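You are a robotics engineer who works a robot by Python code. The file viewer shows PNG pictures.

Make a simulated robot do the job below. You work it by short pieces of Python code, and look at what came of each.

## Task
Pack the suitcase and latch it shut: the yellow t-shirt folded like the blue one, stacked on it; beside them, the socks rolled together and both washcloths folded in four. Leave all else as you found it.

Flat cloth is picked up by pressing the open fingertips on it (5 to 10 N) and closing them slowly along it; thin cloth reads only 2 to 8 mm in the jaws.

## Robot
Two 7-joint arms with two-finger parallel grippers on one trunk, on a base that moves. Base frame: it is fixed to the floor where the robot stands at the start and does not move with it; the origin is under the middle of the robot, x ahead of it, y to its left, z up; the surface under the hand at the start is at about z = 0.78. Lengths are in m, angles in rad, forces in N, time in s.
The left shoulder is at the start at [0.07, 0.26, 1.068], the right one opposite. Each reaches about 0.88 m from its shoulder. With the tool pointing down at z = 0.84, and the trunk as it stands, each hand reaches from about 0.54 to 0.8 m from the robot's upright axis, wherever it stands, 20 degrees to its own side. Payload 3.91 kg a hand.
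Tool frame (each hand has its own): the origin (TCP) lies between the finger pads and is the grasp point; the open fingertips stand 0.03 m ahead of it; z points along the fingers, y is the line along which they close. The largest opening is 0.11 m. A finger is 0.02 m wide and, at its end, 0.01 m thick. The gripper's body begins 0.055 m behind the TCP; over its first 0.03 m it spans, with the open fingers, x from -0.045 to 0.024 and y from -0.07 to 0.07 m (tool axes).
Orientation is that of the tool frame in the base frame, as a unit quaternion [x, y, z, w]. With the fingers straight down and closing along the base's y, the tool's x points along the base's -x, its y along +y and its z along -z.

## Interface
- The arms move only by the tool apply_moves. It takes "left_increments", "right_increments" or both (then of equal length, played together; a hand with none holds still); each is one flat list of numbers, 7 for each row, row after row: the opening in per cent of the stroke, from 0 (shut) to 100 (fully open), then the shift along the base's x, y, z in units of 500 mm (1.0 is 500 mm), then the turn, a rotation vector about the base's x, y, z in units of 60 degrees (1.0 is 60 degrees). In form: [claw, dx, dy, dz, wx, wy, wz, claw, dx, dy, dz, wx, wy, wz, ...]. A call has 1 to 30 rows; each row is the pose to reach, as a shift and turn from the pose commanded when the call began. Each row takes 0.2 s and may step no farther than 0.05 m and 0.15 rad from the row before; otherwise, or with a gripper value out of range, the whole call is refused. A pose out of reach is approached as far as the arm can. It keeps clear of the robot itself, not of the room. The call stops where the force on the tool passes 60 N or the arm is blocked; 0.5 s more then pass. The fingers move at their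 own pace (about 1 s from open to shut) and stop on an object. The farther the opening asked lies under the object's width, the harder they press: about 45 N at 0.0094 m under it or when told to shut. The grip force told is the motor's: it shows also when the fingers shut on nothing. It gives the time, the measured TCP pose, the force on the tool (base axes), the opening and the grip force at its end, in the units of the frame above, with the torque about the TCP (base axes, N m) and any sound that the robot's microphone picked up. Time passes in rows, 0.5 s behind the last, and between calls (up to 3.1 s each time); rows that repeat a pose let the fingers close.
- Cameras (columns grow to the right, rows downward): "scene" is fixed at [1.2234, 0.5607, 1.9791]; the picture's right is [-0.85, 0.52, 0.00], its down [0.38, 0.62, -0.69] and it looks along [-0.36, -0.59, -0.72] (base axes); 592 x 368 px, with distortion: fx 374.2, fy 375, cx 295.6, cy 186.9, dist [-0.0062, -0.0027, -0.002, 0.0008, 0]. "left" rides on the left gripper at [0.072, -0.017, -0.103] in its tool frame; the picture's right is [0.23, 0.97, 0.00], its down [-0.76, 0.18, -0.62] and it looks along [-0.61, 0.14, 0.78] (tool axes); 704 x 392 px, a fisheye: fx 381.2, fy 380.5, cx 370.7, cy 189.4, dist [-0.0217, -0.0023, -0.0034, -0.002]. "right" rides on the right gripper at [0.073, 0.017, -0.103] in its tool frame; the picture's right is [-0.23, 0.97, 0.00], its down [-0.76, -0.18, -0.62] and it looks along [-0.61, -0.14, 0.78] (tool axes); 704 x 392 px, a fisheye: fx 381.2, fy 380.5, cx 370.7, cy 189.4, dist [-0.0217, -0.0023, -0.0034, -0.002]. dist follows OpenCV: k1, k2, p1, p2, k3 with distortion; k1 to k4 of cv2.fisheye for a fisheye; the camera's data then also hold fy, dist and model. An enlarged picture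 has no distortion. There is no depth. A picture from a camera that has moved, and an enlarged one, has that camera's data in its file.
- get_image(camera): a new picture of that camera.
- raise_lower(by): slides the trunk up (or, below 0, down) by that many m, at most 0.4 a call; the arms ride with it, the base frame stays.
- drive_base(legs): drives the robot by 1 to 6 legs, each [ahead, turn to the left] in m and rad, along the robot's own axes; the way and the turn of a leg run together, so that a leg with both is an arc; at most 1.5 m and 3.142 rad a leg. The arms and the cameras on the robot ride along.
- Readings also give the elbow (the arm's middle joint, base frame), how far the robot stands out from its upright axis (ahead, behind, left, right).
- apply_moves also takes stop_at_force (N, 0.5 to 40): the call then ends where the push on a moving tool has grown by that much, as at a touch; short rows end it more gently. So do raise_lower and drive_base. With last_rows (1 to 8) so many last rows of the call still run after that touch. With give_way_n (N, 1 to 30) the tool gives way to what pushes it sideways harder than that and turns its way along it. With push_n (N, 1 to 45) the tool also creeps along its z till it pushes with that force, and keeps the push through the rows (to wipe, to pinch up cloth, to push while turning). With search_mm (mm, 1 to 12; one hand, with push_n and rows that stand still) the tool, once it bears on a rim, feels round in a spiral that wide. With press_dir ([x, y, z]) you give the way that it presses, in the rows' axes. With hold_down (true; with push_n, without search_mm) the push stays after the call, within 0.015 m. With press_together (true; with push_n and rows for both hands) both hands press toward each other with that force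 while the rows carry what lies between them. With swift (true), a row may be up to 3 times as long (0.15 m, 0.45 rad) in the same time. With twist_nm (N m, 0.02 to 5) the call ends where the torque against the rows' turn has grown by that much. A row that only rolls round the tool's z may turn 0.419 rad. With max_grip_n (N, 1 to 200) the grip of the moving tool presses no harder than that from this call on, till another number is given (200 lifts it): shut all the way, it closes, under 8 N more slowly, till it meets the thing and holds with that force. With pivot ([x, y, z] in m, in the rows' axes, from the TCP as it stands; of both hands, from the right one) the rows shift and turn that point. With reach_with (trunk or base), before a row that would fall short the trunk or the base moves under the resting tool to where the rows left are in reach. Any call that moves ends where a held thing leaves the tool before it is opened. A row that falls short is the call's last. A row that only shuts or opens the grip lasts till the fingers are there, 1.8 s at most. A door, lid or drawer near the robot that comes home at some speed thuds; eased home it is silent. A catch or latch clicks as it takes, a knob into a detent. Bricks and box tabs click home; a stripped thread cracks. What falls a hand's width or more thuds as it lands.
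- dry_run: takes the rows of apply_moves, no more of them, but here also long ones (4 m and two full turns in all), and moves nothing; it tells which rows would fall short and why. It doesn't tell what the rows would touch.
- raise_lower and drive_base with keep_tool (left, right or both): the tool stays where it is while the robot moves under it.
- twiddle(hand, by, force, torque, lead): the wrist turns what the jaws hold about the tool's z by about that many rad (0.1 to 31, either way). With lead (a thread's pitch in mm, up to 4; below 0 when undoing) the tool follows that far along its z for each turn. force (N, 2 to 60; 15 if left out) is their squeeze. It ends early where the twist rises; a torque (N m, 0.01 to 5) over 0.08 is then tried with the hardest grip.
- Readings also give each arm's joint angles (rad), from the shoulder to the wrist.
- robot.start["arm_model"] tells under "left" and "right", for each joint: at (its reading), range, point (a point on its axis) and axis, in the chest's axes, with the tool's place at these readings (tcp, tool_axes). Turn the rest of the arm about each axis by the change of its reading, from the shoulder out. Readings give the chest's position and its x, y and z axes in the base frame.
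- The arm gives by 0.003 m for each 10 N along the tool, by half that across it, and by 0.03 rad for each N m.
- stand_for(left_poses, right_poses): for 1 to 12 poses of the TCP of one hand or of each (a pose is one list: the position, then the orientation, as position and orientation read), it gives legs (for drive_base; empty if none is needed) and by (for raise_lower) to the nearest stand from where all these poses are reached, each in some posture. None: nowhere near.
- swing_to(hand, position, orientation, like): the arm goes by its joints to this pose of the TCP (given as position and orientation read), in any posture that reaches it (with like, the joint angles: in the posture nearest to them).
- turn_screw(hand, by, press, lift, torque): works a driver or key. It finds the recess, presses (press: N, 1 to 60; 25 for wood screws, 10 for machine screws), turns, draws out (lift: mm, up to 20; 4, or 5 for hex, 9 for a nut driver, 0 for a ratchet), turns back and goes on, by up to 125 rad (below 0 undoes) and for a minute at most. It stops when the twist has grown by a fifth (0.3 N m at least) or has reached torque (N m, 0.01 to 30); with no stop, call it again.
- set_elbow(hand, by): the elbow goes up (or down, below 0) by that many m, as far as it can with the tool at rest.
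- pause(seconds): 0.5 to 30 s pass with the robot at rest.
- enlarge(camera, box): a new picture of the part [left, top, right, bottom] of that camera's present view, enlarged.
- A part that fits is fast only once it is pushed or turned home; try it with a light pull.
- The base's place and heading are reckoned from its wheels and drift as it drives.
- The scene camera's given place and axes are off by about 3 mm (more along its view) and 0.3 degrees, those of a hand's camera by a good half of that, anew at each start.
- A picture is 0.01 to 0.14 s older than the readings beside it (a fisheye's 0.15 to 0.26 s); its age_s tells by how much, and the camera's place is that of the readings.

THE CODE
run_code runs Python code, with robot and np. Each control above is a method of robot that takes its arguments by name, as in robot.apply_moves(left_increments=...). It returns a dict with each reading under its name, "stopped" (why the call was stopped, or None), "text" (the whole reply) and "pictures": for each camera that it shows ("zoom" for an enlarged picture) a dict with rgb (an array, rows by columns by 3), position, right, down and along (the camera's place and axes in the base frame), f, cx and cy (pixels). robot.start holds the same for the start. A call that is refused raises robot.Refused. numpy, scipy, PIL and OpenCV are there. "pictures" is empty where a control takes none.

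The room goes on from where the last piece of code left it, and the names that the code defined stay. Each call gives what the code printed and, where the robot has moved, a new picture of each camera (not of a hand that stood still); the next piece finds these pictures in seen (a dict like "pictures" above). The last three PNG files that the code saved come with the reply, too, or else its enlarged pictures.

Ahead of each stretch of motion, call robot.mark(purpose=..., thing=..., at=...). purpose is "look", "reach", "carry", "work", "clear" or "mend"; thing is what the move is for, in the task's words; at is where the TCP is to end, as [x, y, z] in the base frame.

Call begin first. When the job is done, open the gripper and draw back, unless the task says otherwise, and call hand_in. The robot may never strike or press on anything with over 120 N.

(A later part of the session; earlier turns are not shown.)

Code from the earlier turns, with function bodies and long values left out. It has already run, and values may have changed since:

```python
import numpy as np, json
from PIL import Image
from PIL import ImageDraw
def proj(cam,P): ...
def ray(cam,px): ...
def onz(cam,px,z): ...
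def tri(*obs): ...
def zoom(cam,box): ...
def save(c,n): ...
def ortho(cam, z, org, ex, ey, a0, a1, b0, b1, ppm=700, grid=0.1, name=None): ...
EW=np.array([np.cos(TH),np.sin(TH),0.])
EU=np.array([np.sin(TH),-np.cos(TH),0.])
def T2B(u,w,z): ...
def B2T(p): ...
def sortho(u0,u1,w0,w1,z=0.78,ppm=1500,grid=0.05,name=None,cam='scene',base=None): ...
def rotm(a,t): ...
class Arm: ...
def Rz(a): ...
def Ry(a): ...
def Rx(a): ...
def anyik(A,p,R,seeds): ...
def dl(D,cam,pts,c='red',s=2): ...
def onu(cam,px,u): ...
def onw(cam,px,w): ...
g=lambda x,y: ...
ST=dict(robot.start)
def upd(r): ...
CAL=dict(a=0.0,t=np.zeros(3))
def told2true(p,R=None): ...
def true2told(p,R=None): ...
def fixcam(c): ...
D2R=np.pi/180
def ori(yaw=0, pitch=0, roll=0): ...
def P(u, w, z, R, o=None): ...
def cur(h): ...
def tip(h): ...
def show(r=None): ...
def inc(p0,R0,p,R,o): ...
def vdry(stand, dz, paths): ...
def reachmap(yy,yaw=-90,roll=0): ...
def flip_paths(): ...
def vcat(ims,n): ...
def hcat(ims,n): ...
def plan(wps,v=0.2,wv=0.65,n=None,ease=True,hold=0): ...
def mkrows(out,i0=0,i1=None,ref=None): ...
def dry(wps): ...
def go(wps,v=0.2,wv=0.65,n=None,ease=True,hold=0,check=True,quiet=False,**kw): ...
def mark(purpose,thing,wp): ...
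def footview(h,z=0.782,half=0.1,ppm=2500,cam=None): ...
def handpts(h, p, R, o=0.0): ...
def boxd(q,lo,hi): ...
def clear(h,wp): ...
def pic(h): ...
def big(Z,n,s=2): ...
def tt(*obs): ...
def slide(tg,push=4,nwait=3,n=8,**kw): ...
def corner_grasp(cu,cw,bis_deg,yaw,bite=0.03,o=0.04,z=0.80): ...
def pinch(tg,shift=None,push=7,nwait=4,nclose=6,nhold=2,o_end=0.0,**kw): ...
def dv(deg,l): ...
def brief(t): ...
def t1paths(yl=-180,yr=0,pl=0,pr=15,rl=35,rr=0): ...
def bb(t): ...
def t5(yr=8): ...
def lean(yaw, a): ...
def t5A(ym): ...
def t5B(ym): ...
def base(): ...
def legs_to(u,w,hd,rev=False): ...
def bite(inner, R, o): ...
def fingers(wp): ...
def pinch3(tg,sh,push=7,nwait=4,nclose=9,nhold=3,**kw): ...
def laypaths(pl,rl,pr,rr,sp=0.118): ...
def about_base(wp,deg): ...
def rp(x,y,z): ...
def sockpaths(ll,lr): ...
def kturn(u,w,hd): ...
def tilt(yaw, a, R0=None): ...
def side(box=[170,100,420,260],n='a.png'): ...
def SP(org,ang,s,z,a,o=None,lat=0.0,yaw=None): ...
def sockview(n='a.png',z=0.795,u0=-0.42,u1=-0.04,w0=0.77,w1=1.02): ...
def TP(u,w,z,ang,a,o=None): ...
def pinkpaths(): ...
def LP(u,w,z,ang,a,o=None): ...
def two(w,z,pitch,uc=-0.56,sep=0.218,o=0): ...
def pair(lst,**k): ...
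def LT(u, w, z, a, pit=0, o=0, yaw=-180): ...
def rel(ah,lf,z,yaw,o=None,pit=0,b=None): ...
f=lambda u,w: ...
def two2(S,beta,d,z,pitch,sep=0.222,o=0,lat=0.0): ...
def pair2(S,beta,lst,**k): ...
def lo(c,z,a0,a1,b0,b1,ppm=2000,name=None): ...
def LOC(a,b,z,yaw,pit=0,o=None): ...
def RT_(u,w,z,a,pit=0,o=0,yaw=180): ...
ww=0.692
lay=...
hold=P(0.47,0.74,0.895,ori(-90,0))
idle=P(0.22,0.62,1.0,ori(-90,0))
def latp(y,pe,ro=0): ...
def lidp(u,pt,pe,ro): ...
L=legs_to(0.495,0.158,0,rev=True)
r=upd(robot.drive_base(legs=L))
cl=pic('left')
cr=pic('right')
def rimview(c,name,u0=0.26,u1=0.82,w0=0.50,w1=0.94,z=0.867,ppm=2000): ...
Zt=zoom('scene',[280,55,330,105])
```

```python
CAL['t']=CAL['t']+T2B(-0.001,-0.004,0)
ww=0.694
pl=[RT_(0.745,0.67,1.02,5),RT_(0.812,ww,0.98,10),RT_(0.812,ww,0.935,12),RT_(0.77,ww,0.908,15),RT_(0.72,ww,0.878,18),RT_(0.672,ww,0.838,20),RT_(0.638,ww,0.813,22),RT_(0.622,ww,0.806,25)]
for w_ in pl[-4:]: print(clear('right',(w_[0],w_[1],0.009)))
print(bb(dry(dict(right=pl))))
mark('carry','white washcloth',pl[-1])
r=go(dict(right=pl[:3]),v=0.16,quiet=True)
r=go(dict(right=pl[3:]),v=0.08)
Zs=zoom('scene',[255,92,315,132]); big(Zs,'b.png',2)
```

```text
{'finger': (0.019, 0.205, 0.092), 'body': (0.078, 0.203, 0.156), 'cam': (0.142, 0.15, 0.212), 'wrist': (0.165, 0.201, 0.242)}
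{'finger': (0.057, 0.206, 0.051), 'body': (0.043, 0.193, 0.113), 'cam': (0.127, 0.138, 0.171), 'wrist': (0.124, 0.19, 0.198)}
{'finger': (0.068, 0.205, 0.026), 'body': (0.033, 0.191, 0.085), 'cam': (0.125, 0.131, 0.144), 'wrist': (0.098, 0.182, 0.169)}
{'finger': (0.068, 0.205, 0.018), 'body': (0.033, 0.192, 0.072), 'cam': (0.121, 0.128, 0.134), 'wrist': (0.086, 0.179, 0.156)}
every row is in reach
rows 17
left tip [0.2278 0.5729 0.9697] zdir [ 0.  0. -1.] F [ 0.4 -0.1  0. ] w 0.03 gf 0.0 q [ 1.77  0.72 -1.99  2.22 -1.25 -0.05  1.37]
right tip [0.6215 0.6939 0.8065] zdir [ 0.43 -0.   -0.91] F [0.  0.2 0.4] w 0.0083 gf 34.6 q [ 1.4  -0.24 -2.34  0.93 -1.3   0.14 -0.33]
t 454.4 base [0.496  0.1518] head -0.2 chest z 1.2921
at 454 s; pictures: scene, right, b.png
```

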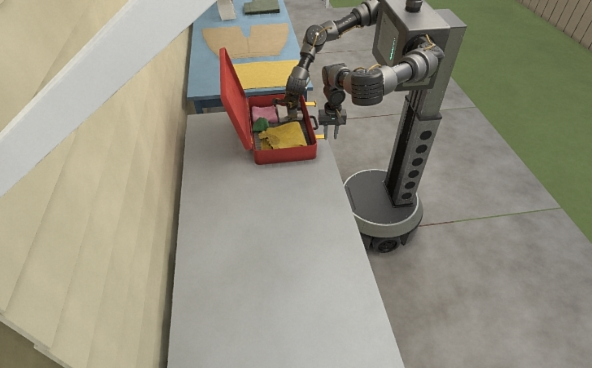

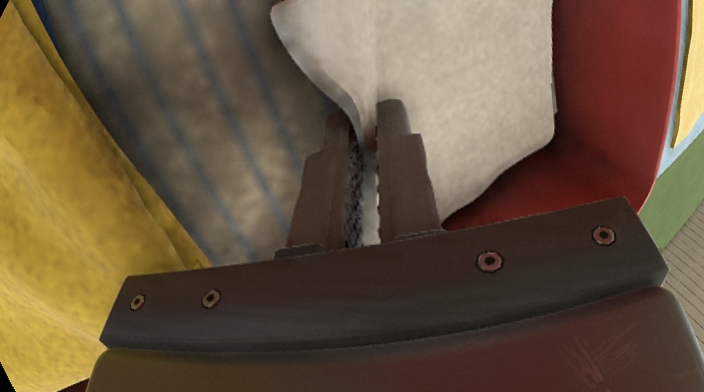

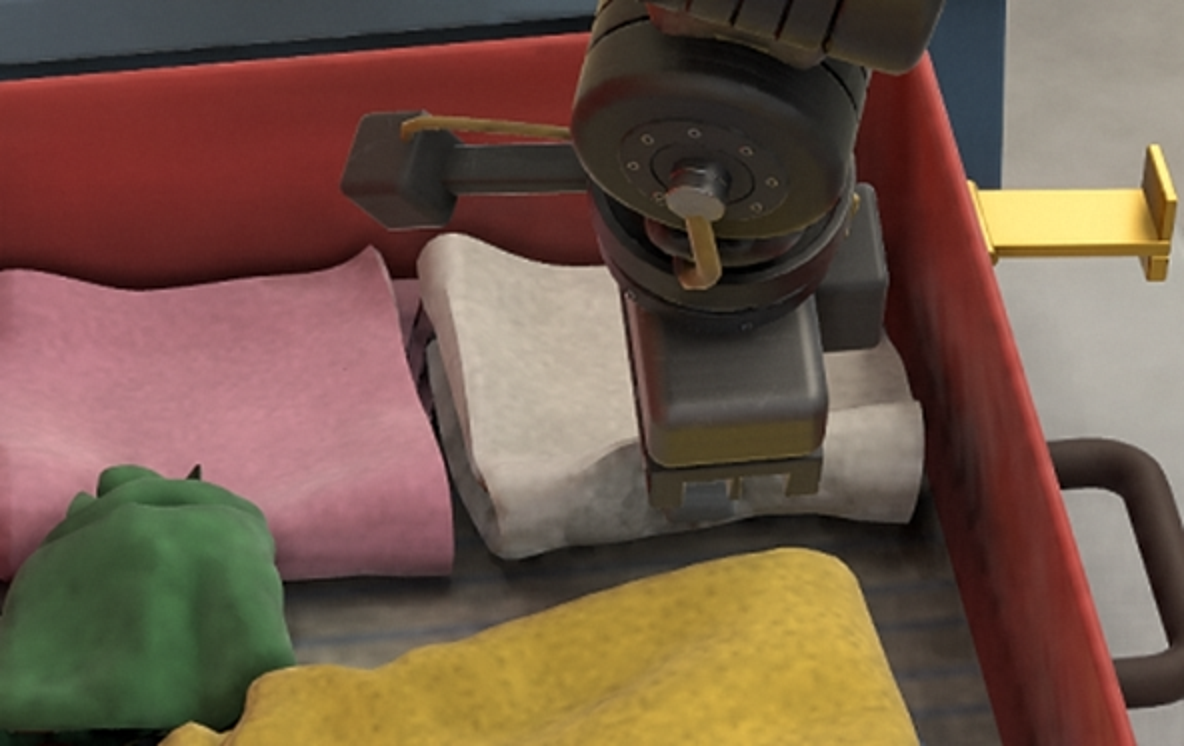

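```python
pl=[RT_(0.617,ww,0.806,25,0,0),RT_(0.614,ww,0.806,24,0,0.022),RT_(0.588,ww,0.807,14,0,0.026),RT_(0.582,ww,0.835,9,0,0.03)]
mark('clear','white washcloth',pl[-1])
r=go(dict(right=pl),v=0.045,wv=0.35,quiet=True)
r=go(dict(right=[P(0.575,0.71,0.92,ori(172,8),0.05),P(0.565,0.77,1.03,ori(150,22),0.07)]),v=0.17,wv=0.6)
cr=pic('right')
Zs=zoom('scene',[245,92,325,165]); big(Zs,'b.png',2)
ortho(cr,0.81,[0,0],EU,EW,0.26,0.80,0.56,0.94,ppm=2200,grid=0.05,name='a.png')
```

```text
rows 9
left tip [0.2278 0.5729 0.9697] zdir [ 0.  0. -1.] F [ 0.4 -0.1  0. ] w 0.03 gf 0.0 q [ 1.78  0.72 -1.98  2.22 -1.25 -0.04  1.37]
right tip [0.5652 0.7701 1.0303] zdir [-0.    0.38 -0.93] F [0.1 0.5 0.1] w 0.0683 gf 0.1 q [ 1.81  0.13 -1.92  1.58 -1.2  -0.15  0.39]
t 459.1 base [0.496  0.1518] head -0.2 chest z 1.2901
at 459 s; pictures: scene, right, b.png, a.png
```

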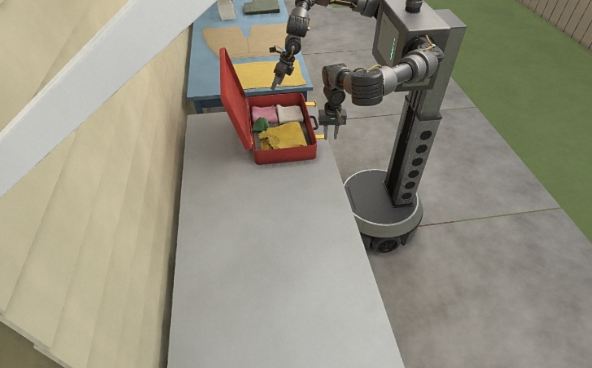

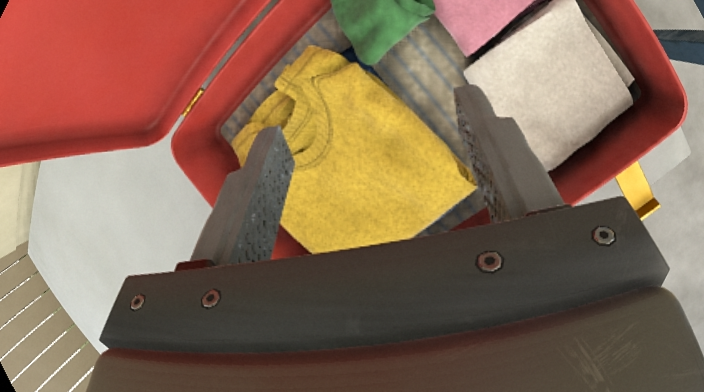

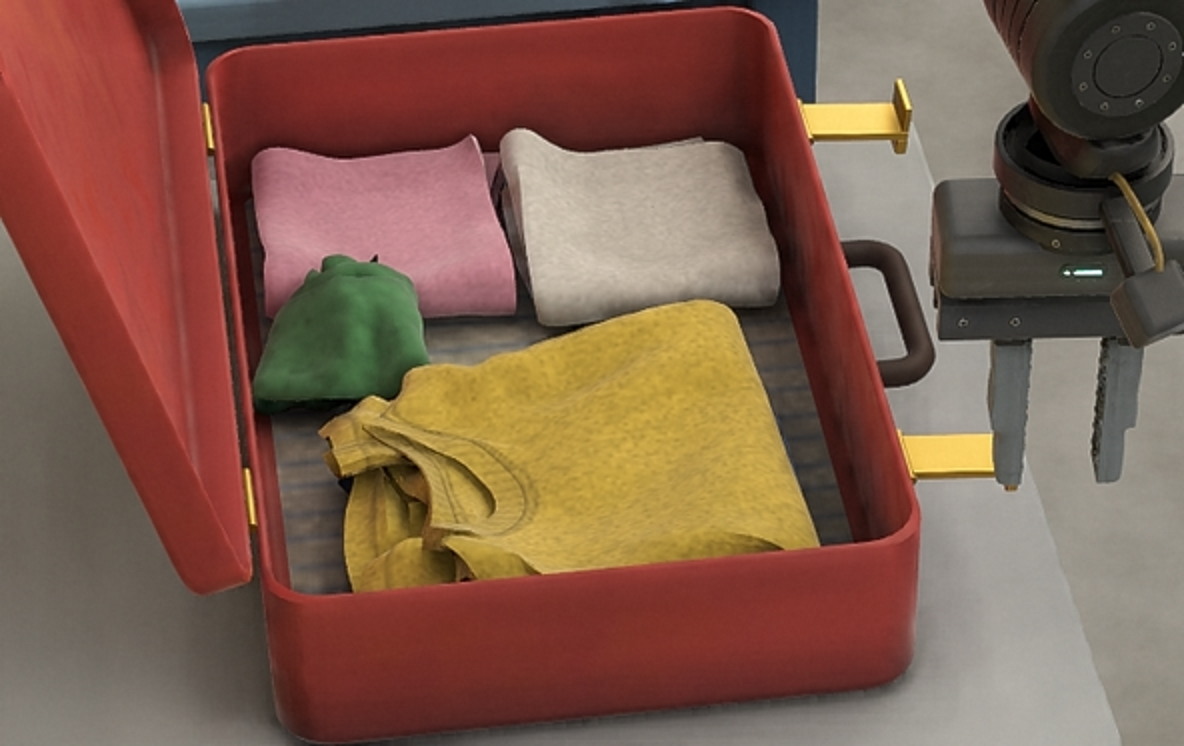

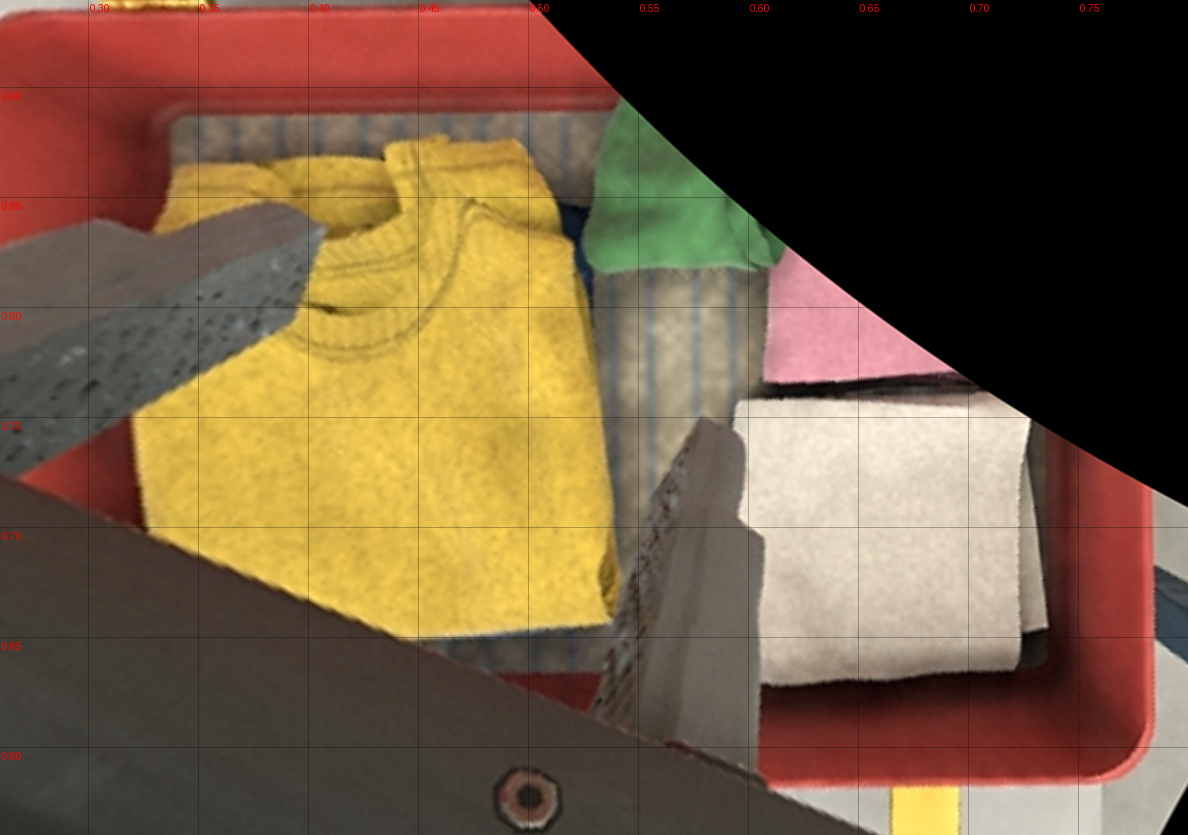

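```python
Za=fixcam(zoom('right',[450,0,660,190])); Zb=fixcam(zoom('right',[210,20,500,270]))
hcat([Image.fromarray(Za['rgb']),Image.fromarray(Zb['rgb'])],'a.png')
Zs=zoom('scene',[205,40,275,160]); big(Zs,'b.png',2)
cl=pic('left'); Zl=fixcam(zoom('left',[300,120,480,260])); save(Zl,'c.png')
```

```text
at 459 s; pictures: a.png, b.png, c.png
```

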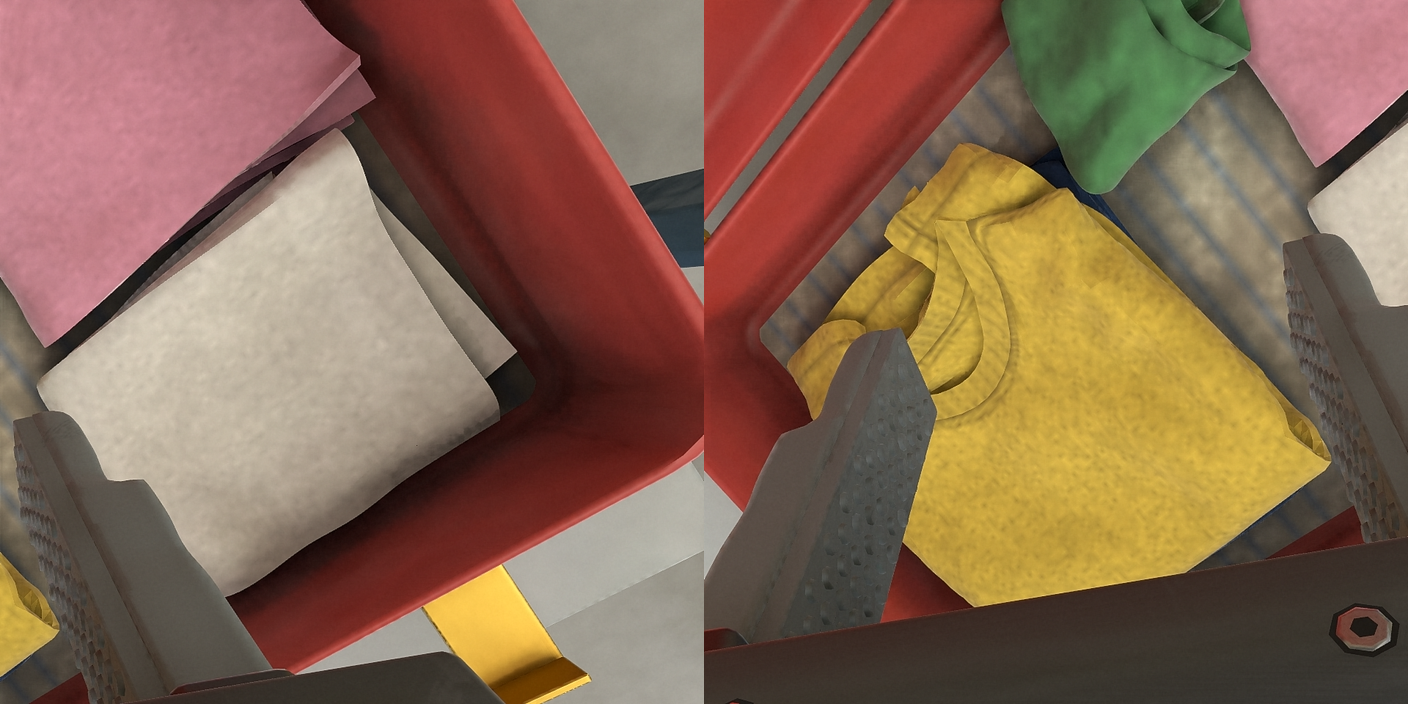

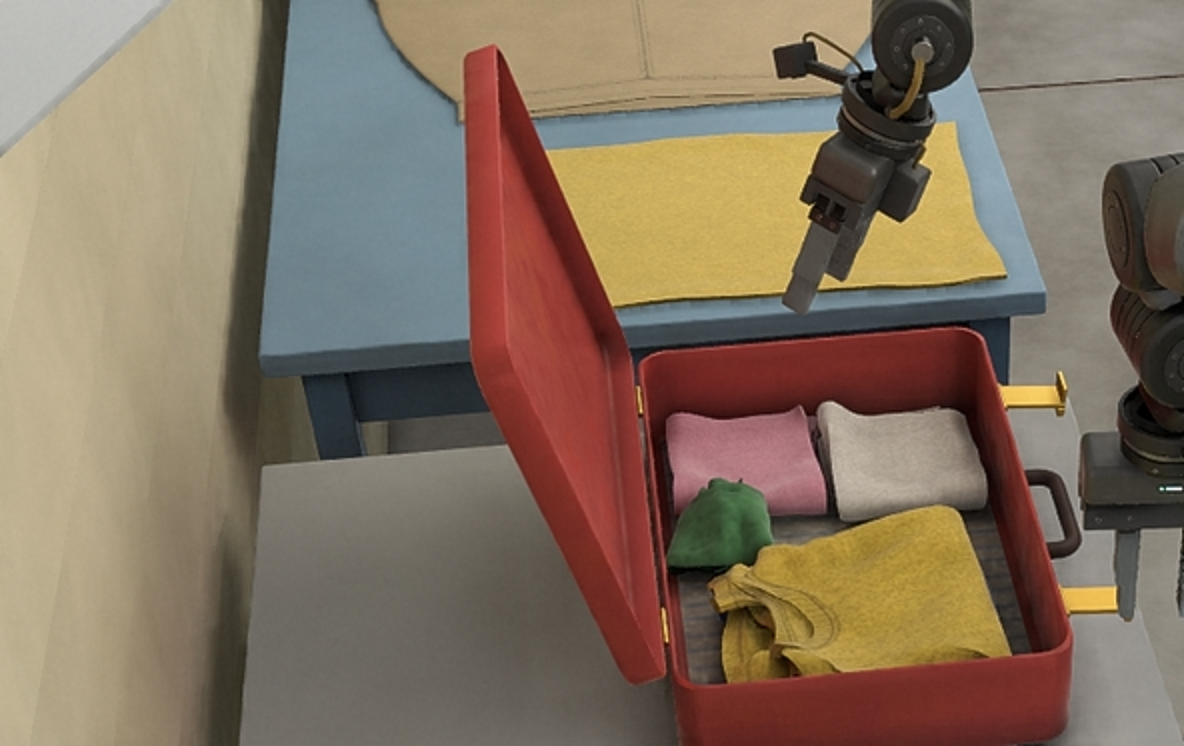

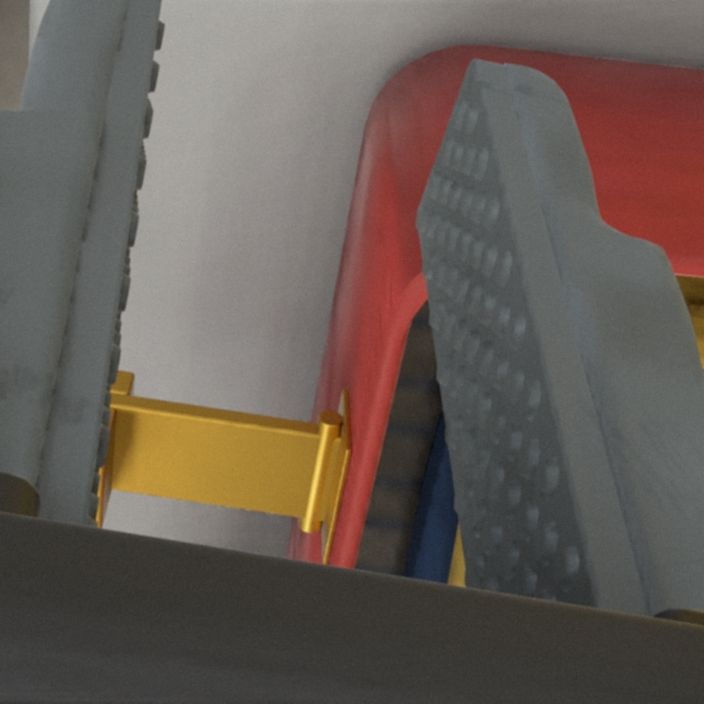

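```python
for nm,px,z in[('low rear',(272,175),0.793),('top rear',(338,128),0.815),('2nd front',(517,350),0.80),('top front',(499,420),0.80),('fold rear',(38,385),0.805),('fold front',(228,597),0.805),('pink top',(360,57),0.82),('pink2',(375,97),0.81),('pink3',(352,120),0.797),('pink4',(293,162),0.79)]:
    print(nm,B2T(onz(Za,px,z)).round(3))
Zc=fixcam(zoom('right',[500,0,600,60])); save(Zc,'a.png')
Zs3=zoom('scene',[270,100,304,124]); big(Zs3,'b.png',2)
Zd=fixcam(zoom('right',[590,60,660,130])); save(Zd,'c.png')
```

```text
low rear [0.709 0.762 0.793]
top rear [0.727 0.76  0.815]
2nd front [0.74  0.651 0.8  ]
top front [0.724 0.631 0.8  ]
fold rear [0.596 0.755 0.805]
fold front [0.607 0.626 0.805]
pink top [0.74  0.775 0.82 ]
pink2 [0.741 0.761 0.81 ]
pink3 [0.737 0.759 0.797]
pink4 [0.717 0.761 0.79 ]
at 459 s; pictures: a.png, b.png, c.png
```

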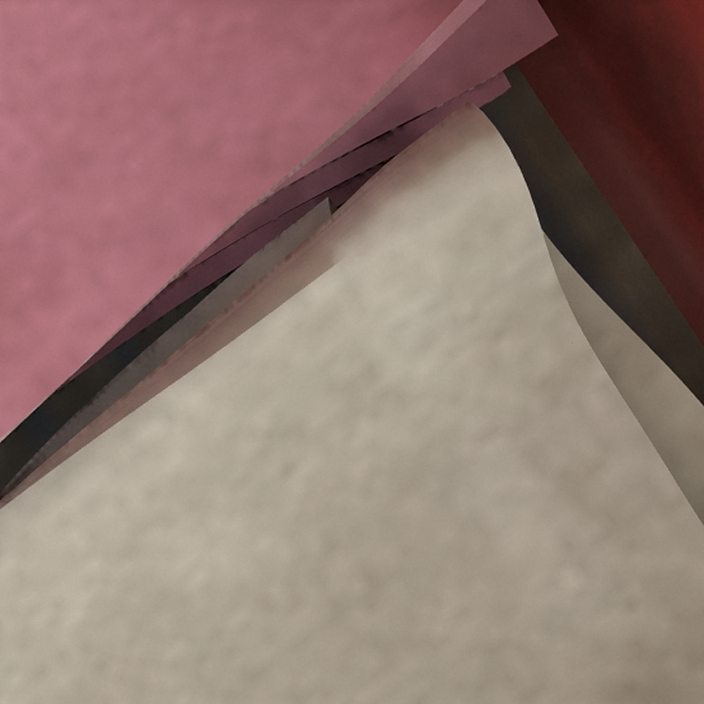

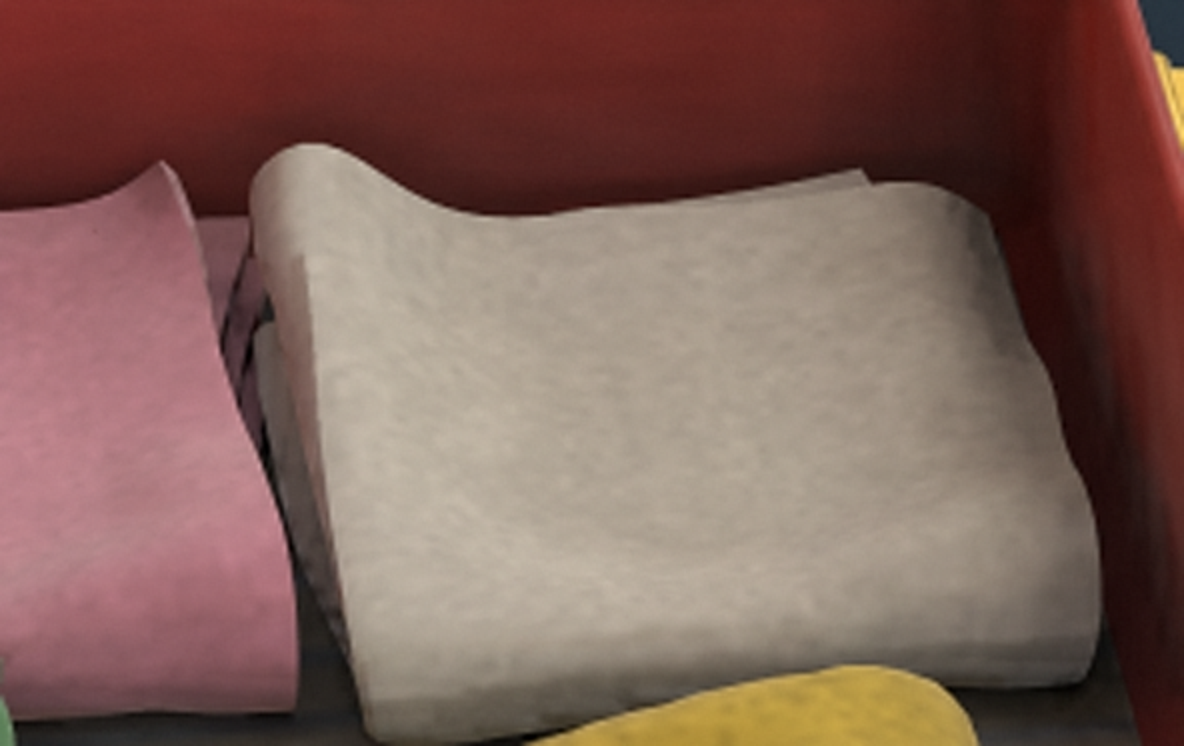

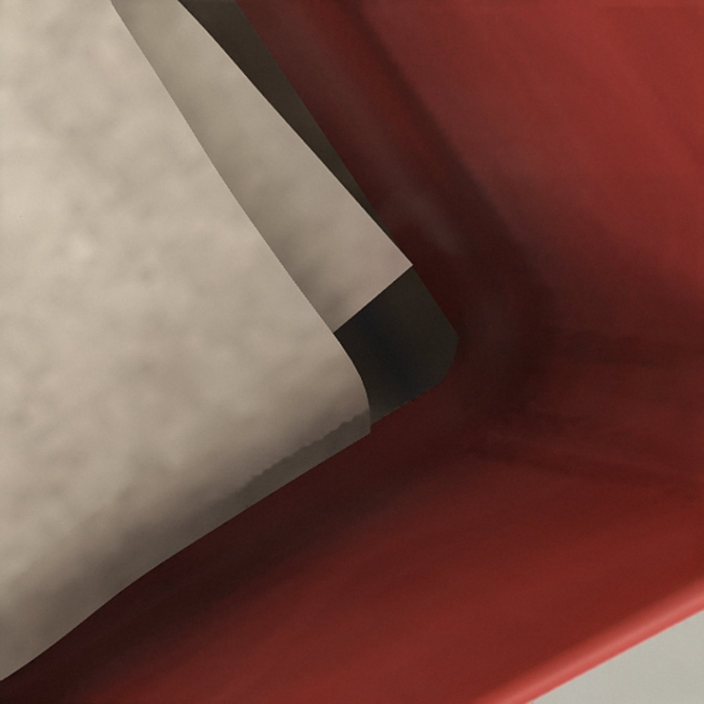

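```python
Zs=zoom('scene',[205,40,275,160])
for nm,px,u in[('R in',(495,46),0.735),('R out',(467,52),0.735),('L in',(505,335),0.325),('L out',(471,340),0.325),('hinge R',(638,400),0.675),('hinge L',(665,627),0.382),('bot in',(661,676),0.32),('bot out',(632,683),0.32)]:
    print(nm,onu(Zs,g(*px),u).round(4))
Zq=zoom('scene',[214,42,238,62]); Zq2=zoom('scene',[214,88,238,108]); Zq3=zoom('scene',[240,135,264,155])
hcat([Image.fromarray(z['rgb']) for z in(Zq,Zq2)],'a.png'); save(Zq3,'b.png')
```

```text
R in [0.735  0.9905 1.1539]
R out [0.735  1.012  1.1506]
L in [0.325  0.9894 1.1584]
L out [0.325  1.0112 1.1567]
hinge R [0.675  0.9119 0.8698]
hinge L [0.382  0.9088 0.8639]
bot in [0.32   0.9153 0.869 ]
bot out [0.32   0.9367 0.8649]
at 459 s; pictures: a.png, b.png
```

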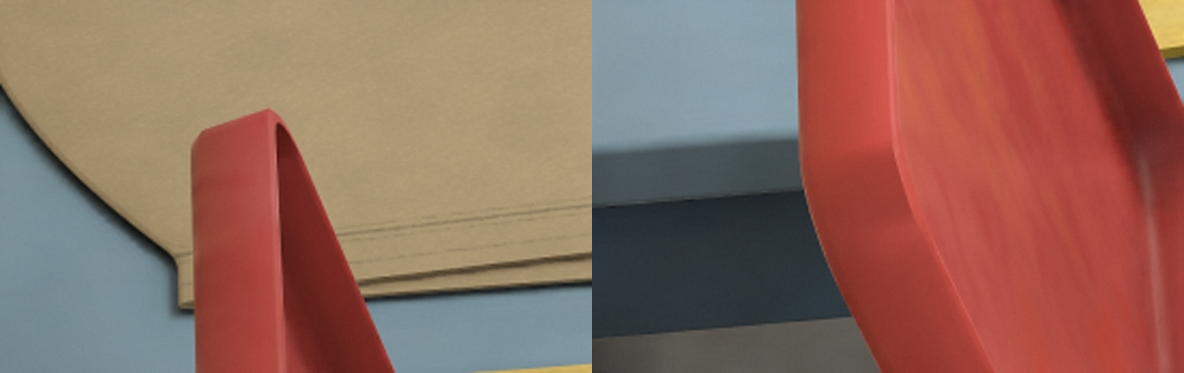

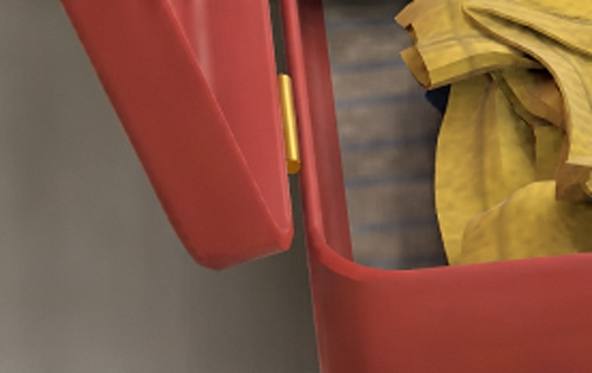

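```python
H=np.array([0.910,0.867])
def lidpts(a):
    a=a*D2R; e1=np.array([-np.cos(a),np.sin(a)]); e2=np.array([np.sin(a),np.cos(a)])
    q=[(r,n) for r in np.arange(0.15,0.3001,0.002) for n in(0.018,0.024)]+[(r,n) for r in(0.294,0.300) for n in np.arange(0,0.0241,0.002)]
    q=np.array(q); return H+q[:,:1]*e1+q[:,1:]*e2
def hits(a,T,p,o):
    f=np.array([np.sin(p*D2R),-np.cos(p*D2R)]); y=np.array([np.cos(p*D2R),np.sin(p*D2R)])
    d=lidpts(a)-T; s=-(d@f); yy=d@y; t=np.where(s<0.028,0.010,0.018)
    far=((s>=0)&(s<=0.085)&(yy>=o/2)&(yy<=o/2+t)).any(); near=((s>=0)&(s<=0.085)&(-yy>=o/2)&(-yy<=o/2+t)).any(); body=((s>0.085)&(s<0.2)&(abs(yy)<0.07)).any()
    return ('F' if far else '')+('N' if near else '')+('B' if body else '')
def cage(a,p,s,o,c=0):
    ar=a*D2R; E=H+0.297*np.array([-np.cos(ar),np.sin(ar)])+0.012*np.array([np.sin(ar),np.cos(ar)])
    f=np.array([np.sin(p*D2R),-np.cos(p*D2R)]); y=np.array([np.cos(p*D2R),np.sin(p*D2R)])
    return E+s*f+c*y
def play(a,T,p,o):
    if hits(a,T,p,o): return 'HIT '+hits(a,T,p,o)
    out=[]
    for sg in(-1,1):
        for k in np.arange(0.25,15,0.25):
            h=hits(a+sg*k,T,p,o)
            if h: break
        out.append((sg*k,h))
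    return out
for a,p,s,o,c in[(105.5,35,0.03,0.06,0),(105.5,40,0.03,0.06,0),(105.5,40,0.035,0.065,0),(98,36,0.03,0.055,0),(90,34,0.03,0.05,0),(80,32,0.03,0.045,0),(65,32,0.028,0.045,0),(50,36,0.026,0.045,0),(35,40,0.025,0.05,0),(20,42,0.026,0.06,0),(10,42,0.028,0.075,0.008),(5,42,0.03,0.085,0.014)]:
    T=cage(a,p,s,o,c); print(a,p,T.round(3),play(a,T,p,o))
for p in(25,30,35,40):
    T=cage(105.5,p,0.03,0.06); f=np.array([np.sin(p*D2R),-np.cos(p*D2R)])
    print(p,bb(dry(dict(right=[P(0.57,0.87,1.14,ori(115,p)),P(0.57,0.96,1.2,ori(90,p)),P(0.57,*T,ori(90,p))]))))
```

```text
105.5 35 [1.018 1.125] [(np.float64(-0.75), 'N'), (np.float64(14.75), '')]
105.5 40 [1.02  1.127] HIT N
105.5 40 [1.023 1.123] HIT N
98 36 [0.981 1.135] [(np.float64(-1.25), 'N'), (np.float64(5.25), 'F')]
90 34 [0.939 1.139] [(np.float64(-2.5), 'N'), (np.float64(3.5), 'F')]
80 32 [0.886 1.136] [(np.float64(-2.25), 'N'), (np.float64(2.25), 'F')]
65 32 [0.81  1.117] [(np.float64(-2.25), 'N'), (np.float64(2.0), 'F')]
50 36 [0.744 1.081] [(np.float64(-2.0), 'N'), (np.float64(2.0), 'F')]
35 40 [0.69  1.028] [(np.float64(-2.75), 'N'), (np.float64(1.5), 'F')]
20 42 [0.652 0.961] [(np.float64(-4.0), 'N'), (np.float64(0.75), 'F')]
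10 42 [0.644 0.915] [(np.float64(-4.75), 'N'), (np.float64(1.75), 'F')]
5 42 [0.646 0.892] [(np.float64(-5.0), 'N'), (np.float64(2.25), 'F')]
25 right : row 2, 3 (row 2: joint 3 at its end; short by 0.027 m and 0.105 rad; no clear posture reaches the last pose from here; it does with the base 0.1 m ahead and 0.0 to the left)
30 right : row 3 (row 3: joint 3 at its end; short by 0.095 m and 0.0 rad; no clear posture reaches the last pose from here; it does with the base 0.1 m ahead and 0.0 to the left)
35 right : row 3 (row 3: joint 3 at its end; short by 0.052 m and 0.0 rad; no clear posture reaches the last pose from here; it does with the base 0.1 m ahead and 0.0 to the left; it does with the tool turned by [-0.209, -0.489, 0.0] rad about the base axes)
40 right : row 3 (row 3: joint 3 at its end; short by 0.02 m and 0.0 rad)
at 459 s; pictures: scene
```

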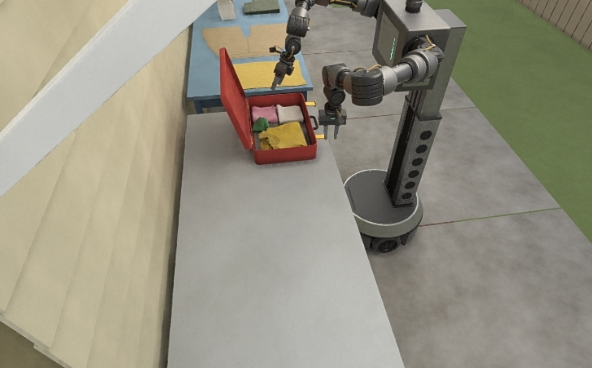

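```python
def fy(p): return np.array([np.sin(p*D2R),-np.cos(p*D2R)]),np.array([np.cos(p*D2R),np.sin(p*D2R)])
def ee(a): a=a*D2R; return np.array([-np.cos(a),np.sin(a)]),np.array([np.sin(a),np.cos(a)])
def byfar(a,p,s,o,gap=0.002):
    f,y=fy(p); e1,e2=ee(a); return H+0.3*e1+0.024*e2+s*f+(gap-o/2)*y
def bynear(a,p,s,o,gap=0.001):
    f,y=fy(p); e1,e2=ee(a); return H+0.3*e1+s*f+(o/2-gap)*y
path=[]
for a,p,s,o in[(105.5,38,0.02,0.095),(99,36,0.02,0.078),(92,34,0.02,0.062),(84,32,0.021,0.05),(75,31,0.022,0.043)]:
    T=byfar(a,p,s,o); path.append((a,p,T,o)); print(a,p,T.round(3),play(a,T,p,o))
for a,p,s,o in[(63,31,0.024,0.042),(50,33,0.025,0.044),(37,36,0.025,0.05),(24,39,0.024,0.062),(13,41,0.023,0.072),(6,42,0.021,0.076)]:
    T=bynear(a,p,s,o); path.append((a,p,T,o)); print(a,p,T.round(3),play(a,T,p,o))
UL=0.575
LW=[P(UL,*T,ori(90,p),o) for a,p,T,o in path]
f,y=fy(38); T0=path[0][2]+0.006*y
pre=[P(0.57,0.83,1.10,ori(120,32),0.085),P(UL,*(T0-0.075*f+0.006*y),ori(92,38),0.1),P(UL,*T0,ori(90,38),0.1)]
for s_ in np.arange(0,0.09,0.01): print(round(s_,2),hits(105.5,T0-s_*f,38,0.1),end=' | ')
print(); print(bb(dry(dict(right=pre+LW))))
```

```text
105.5 38 [0.99  1.106] [(np.float64(-9.25), 'N'), (np.float64(0.75), 'F')]
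99 36 [0.962 1.122] [(np.float64(-8.5), 'N'), (np.float64(0.75), 'F')]
92 34 [0.932 1.133] [(np.float64(-7.25), 'N'), (np.float64(0.75), 'F')]
84 32 [0.894 1.138] [(np.float64(-5.25), 'N'), (np.float64(0.5), 'F')]
75 31 [0.85  1.134] [(np.float64(-3.5), 'N'), (np.float64(0.5), 'F')]
63 31 [0.803 1.124] [(np.float64(-0.25), 'N'), (np.float64(3.5), 'F')]
50 33 [0.748 1.087] [(np.float64(-0.25), 'N'), (np.float64(3.5), 'F')]
37 36 [0.705 1.041] [(np.float64(-0.25), 'N'), (np.float64(3.5), 'F')]
24 39 [0.674 0.989] [(np.float64(-0.25), 'N'), (np.float64(4.5), 'F')]
13 41 [0.659 0.94 ] [(np.float64(-0.25), 'N'), (np.float64(5.0), 'F')]
6 42 [0.653 0.908] [(np.float64(-0.5), 'N'), (np.float64(4.75), 'F')]
0.0  | 0.01  | 0.02  | 0.03  | 0.04  | 0.05  | 0.06  | 0.07  | 0.08  | 
every row is in reach
at 459 s; pictures: scene
```

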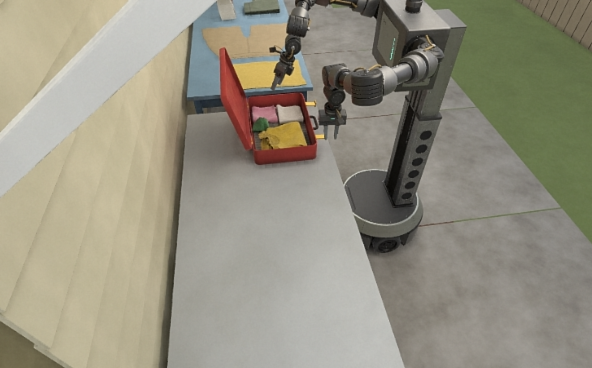

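```python
mark('reach','suitcase lid',pre[-1])
r=go(dict(right=pre),v=0.14,wv=0.6)
Zs=zoom('scene',[205,45,265,105]); big(Zs,'b.png',2)
p_,R_=cur('right')
for sg in(-1,1): print(proj(Zs,p_+R_@np.array([0,sg*0.05,0.03]))*2)
```

```text
rows 15
left tip [0.2282 0.573  0.9697] zdir [ 0.  0. -1.] F [0.1 0.  0. ] w 0.03 gf 0.1 q [ 1.77  0.72 -1.99  2.22 -1.25 -0.04  1.37]
right tip [0.575  0.9948 1.1097] zdir [ 0.    0.62 -0.79] F [-0.1  1.4  0.3] w 0.0993 gf 0.1 q [ 1.7  -0.26 -2.26  0.26 -0.9   0.32  0.81]
t 462.6 base [0.496  0.1518] head -0.2 chest z 1.2913
[346.9026 279.9544]
[588.9545 418.3464]
at 463 s; pictures: scene, right, b.png
```

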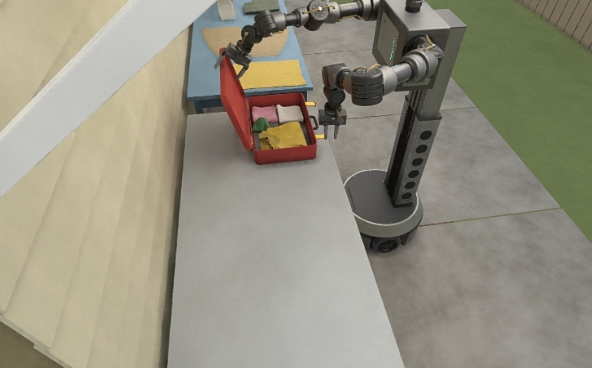

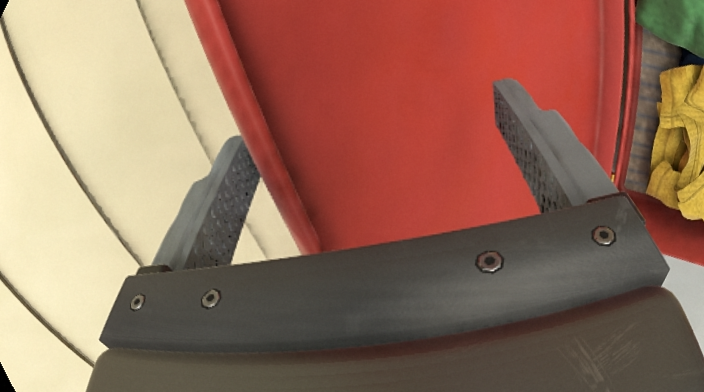

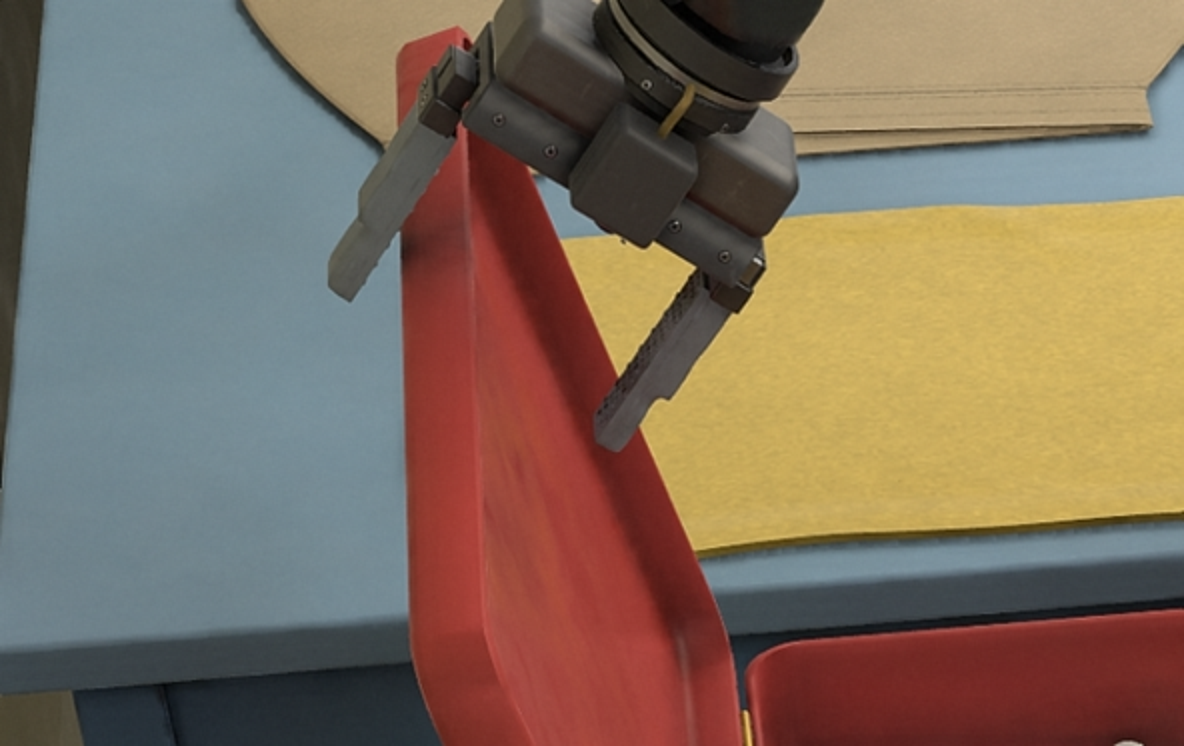

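```python
mark('work','suitcase lid',LW[-1])
r=go(dict(right=LW[:3]),v=0.07,wv=0.4)
if abs(np.array(ST['right_contact_force'])).max()<10 and not r['stopped']:
    r=go(dict(right=LW[3:7]),v=0.1,wv=0.4)
print(r['text'][-600:])
Zs=zoom('scene',[225,30,335,170]); big(Zs,'b.png',2)
```

```text
rows 7
left tip [0.2279 0.573  0.9697] zdir [ 0.  0. -1.] F [ 0.4 -0.   0.1] w 0.03 gf 0.1 q [ 1.78  0.72 -1.98  2.22 -1.25 -0.04  1.37]
right tip [0.5749 0.9314 1.1328] zdir [-0.    0.56 -0.83] F [-0.2  1.9  0.6] w 0.062 gf 0.2 q [ 1.84 -0.   -1.89  0.88 -1.12 -0.05  0.92]
t 464.4 base [0.496  0.1518] head -0.2 chest z 1.2906
rows 12
left tip [0.2278 0.5729 0.9697] zdir [ 0.  0. -1.] F [0.5 0.1 0.1] w 0.03 gf 0.1 q [ 1.78  0.72 -1.98  2.22 -1.25 -0.04  1.37]
right tip [0.5753 0.7475 1.0875] zdir [ 0.    0.54 -0.84] F [-0.4  0.5 -0.2] w 0.0432 gf 0.3 q [ 1.98  0.15 -1.97  1.87 -1.2  -0.27  1.69]
t 467.2 base [0.496  0.1518] head -0.2 chest z 1.291
right_orientation: [-0.528, 0.801, -0.236, 0.155]
right_contact_force: [0.6, 0.2, -0.2]
right_moment: [0.06, 0.12, -0.01]
right_width: 0.0432
right_finger_force: 0.3
right_joint angles: [1.983, 0.152, -1.972, 1.866, -1.203, -0.274, 1.688]
right_elbow: [0.225, -0.957, 1.432]
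right joints allow a turn about the tool's z of: [1.396, -4.887]
trunk travel left (down, up): [-0.801, 0.139]
robot x, y, heading: [-0.0456, -0.5224, -0.409]
stands out: [0.62, 0.28, 0.56, 0.36]
chest position: [-0.0449, -0.5229, 1.291]
chest axes: [[0.9164, -0.4003, -0.0002], [0.4003, 0.9164, -0.0001], [0.0002, 0.0, 1.0]]
at 467 s; pictures: scene, right, b.png
```

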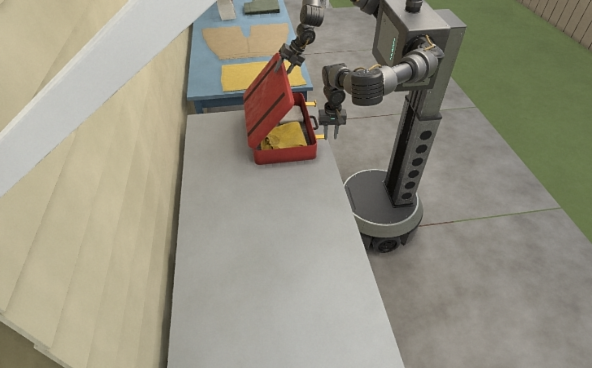

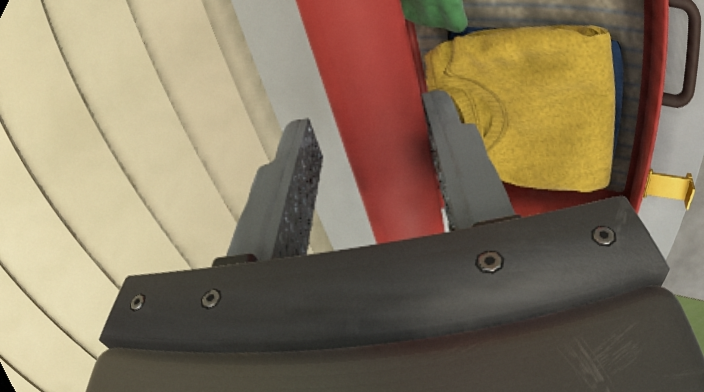

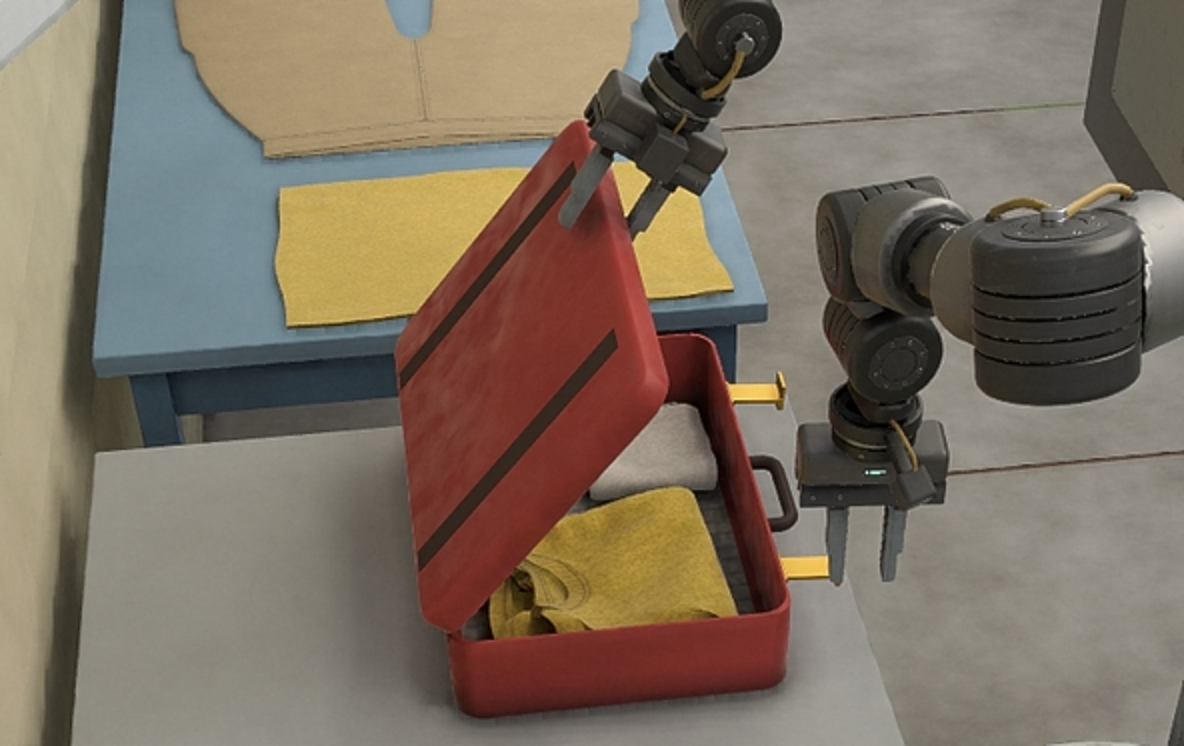

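```python
r=go(dict(right=LW[7:]),v=0.1,wv=0.4)
Zs=zoom('scene',[290,88,330,122]); big(Zs,'b.png',2)
Zr=fixcam(zoom('right',[380,40,620,230])); save(Zr,'a.png')
p_,R_=cur('right')
for sg in(-1,1): print(B2T(p_+R_@np.array([0,sg*0.038,0.03])),proj(Zs,p_+R_@np.array([0,sg*0.038,0.03]))*2)
```

```text
rows 13
left tip [0.2279 0.5728 0.9697] zdir [ 0.  0. -1.] F [0.4 0.2 0.1] w 0.03 gf 0.0 q [ 1.78  0.72 -1.98  2.22 -1.25 -0.04  1.37]
right tip [0.5753 0.6533 0.907 ] zdir [ 0.    0.67 -0.74] F [ 0.7  0.9 -1.4] w 0.0756 gf 0.6 q [ 1.65 -0.16 -2.35  2.04 -1.32 -0.87  2.35]
t 470.3 base [0.496  0.1518] head -0.2 chest z 1.2912
[0.5752 0.6815 0.9325] [236.3542 286.2068]
[0.5754 0.6251 0.8816] [479.4054 455.1812]
at 470 s; pictures: scene, right, b.png, a.png
```

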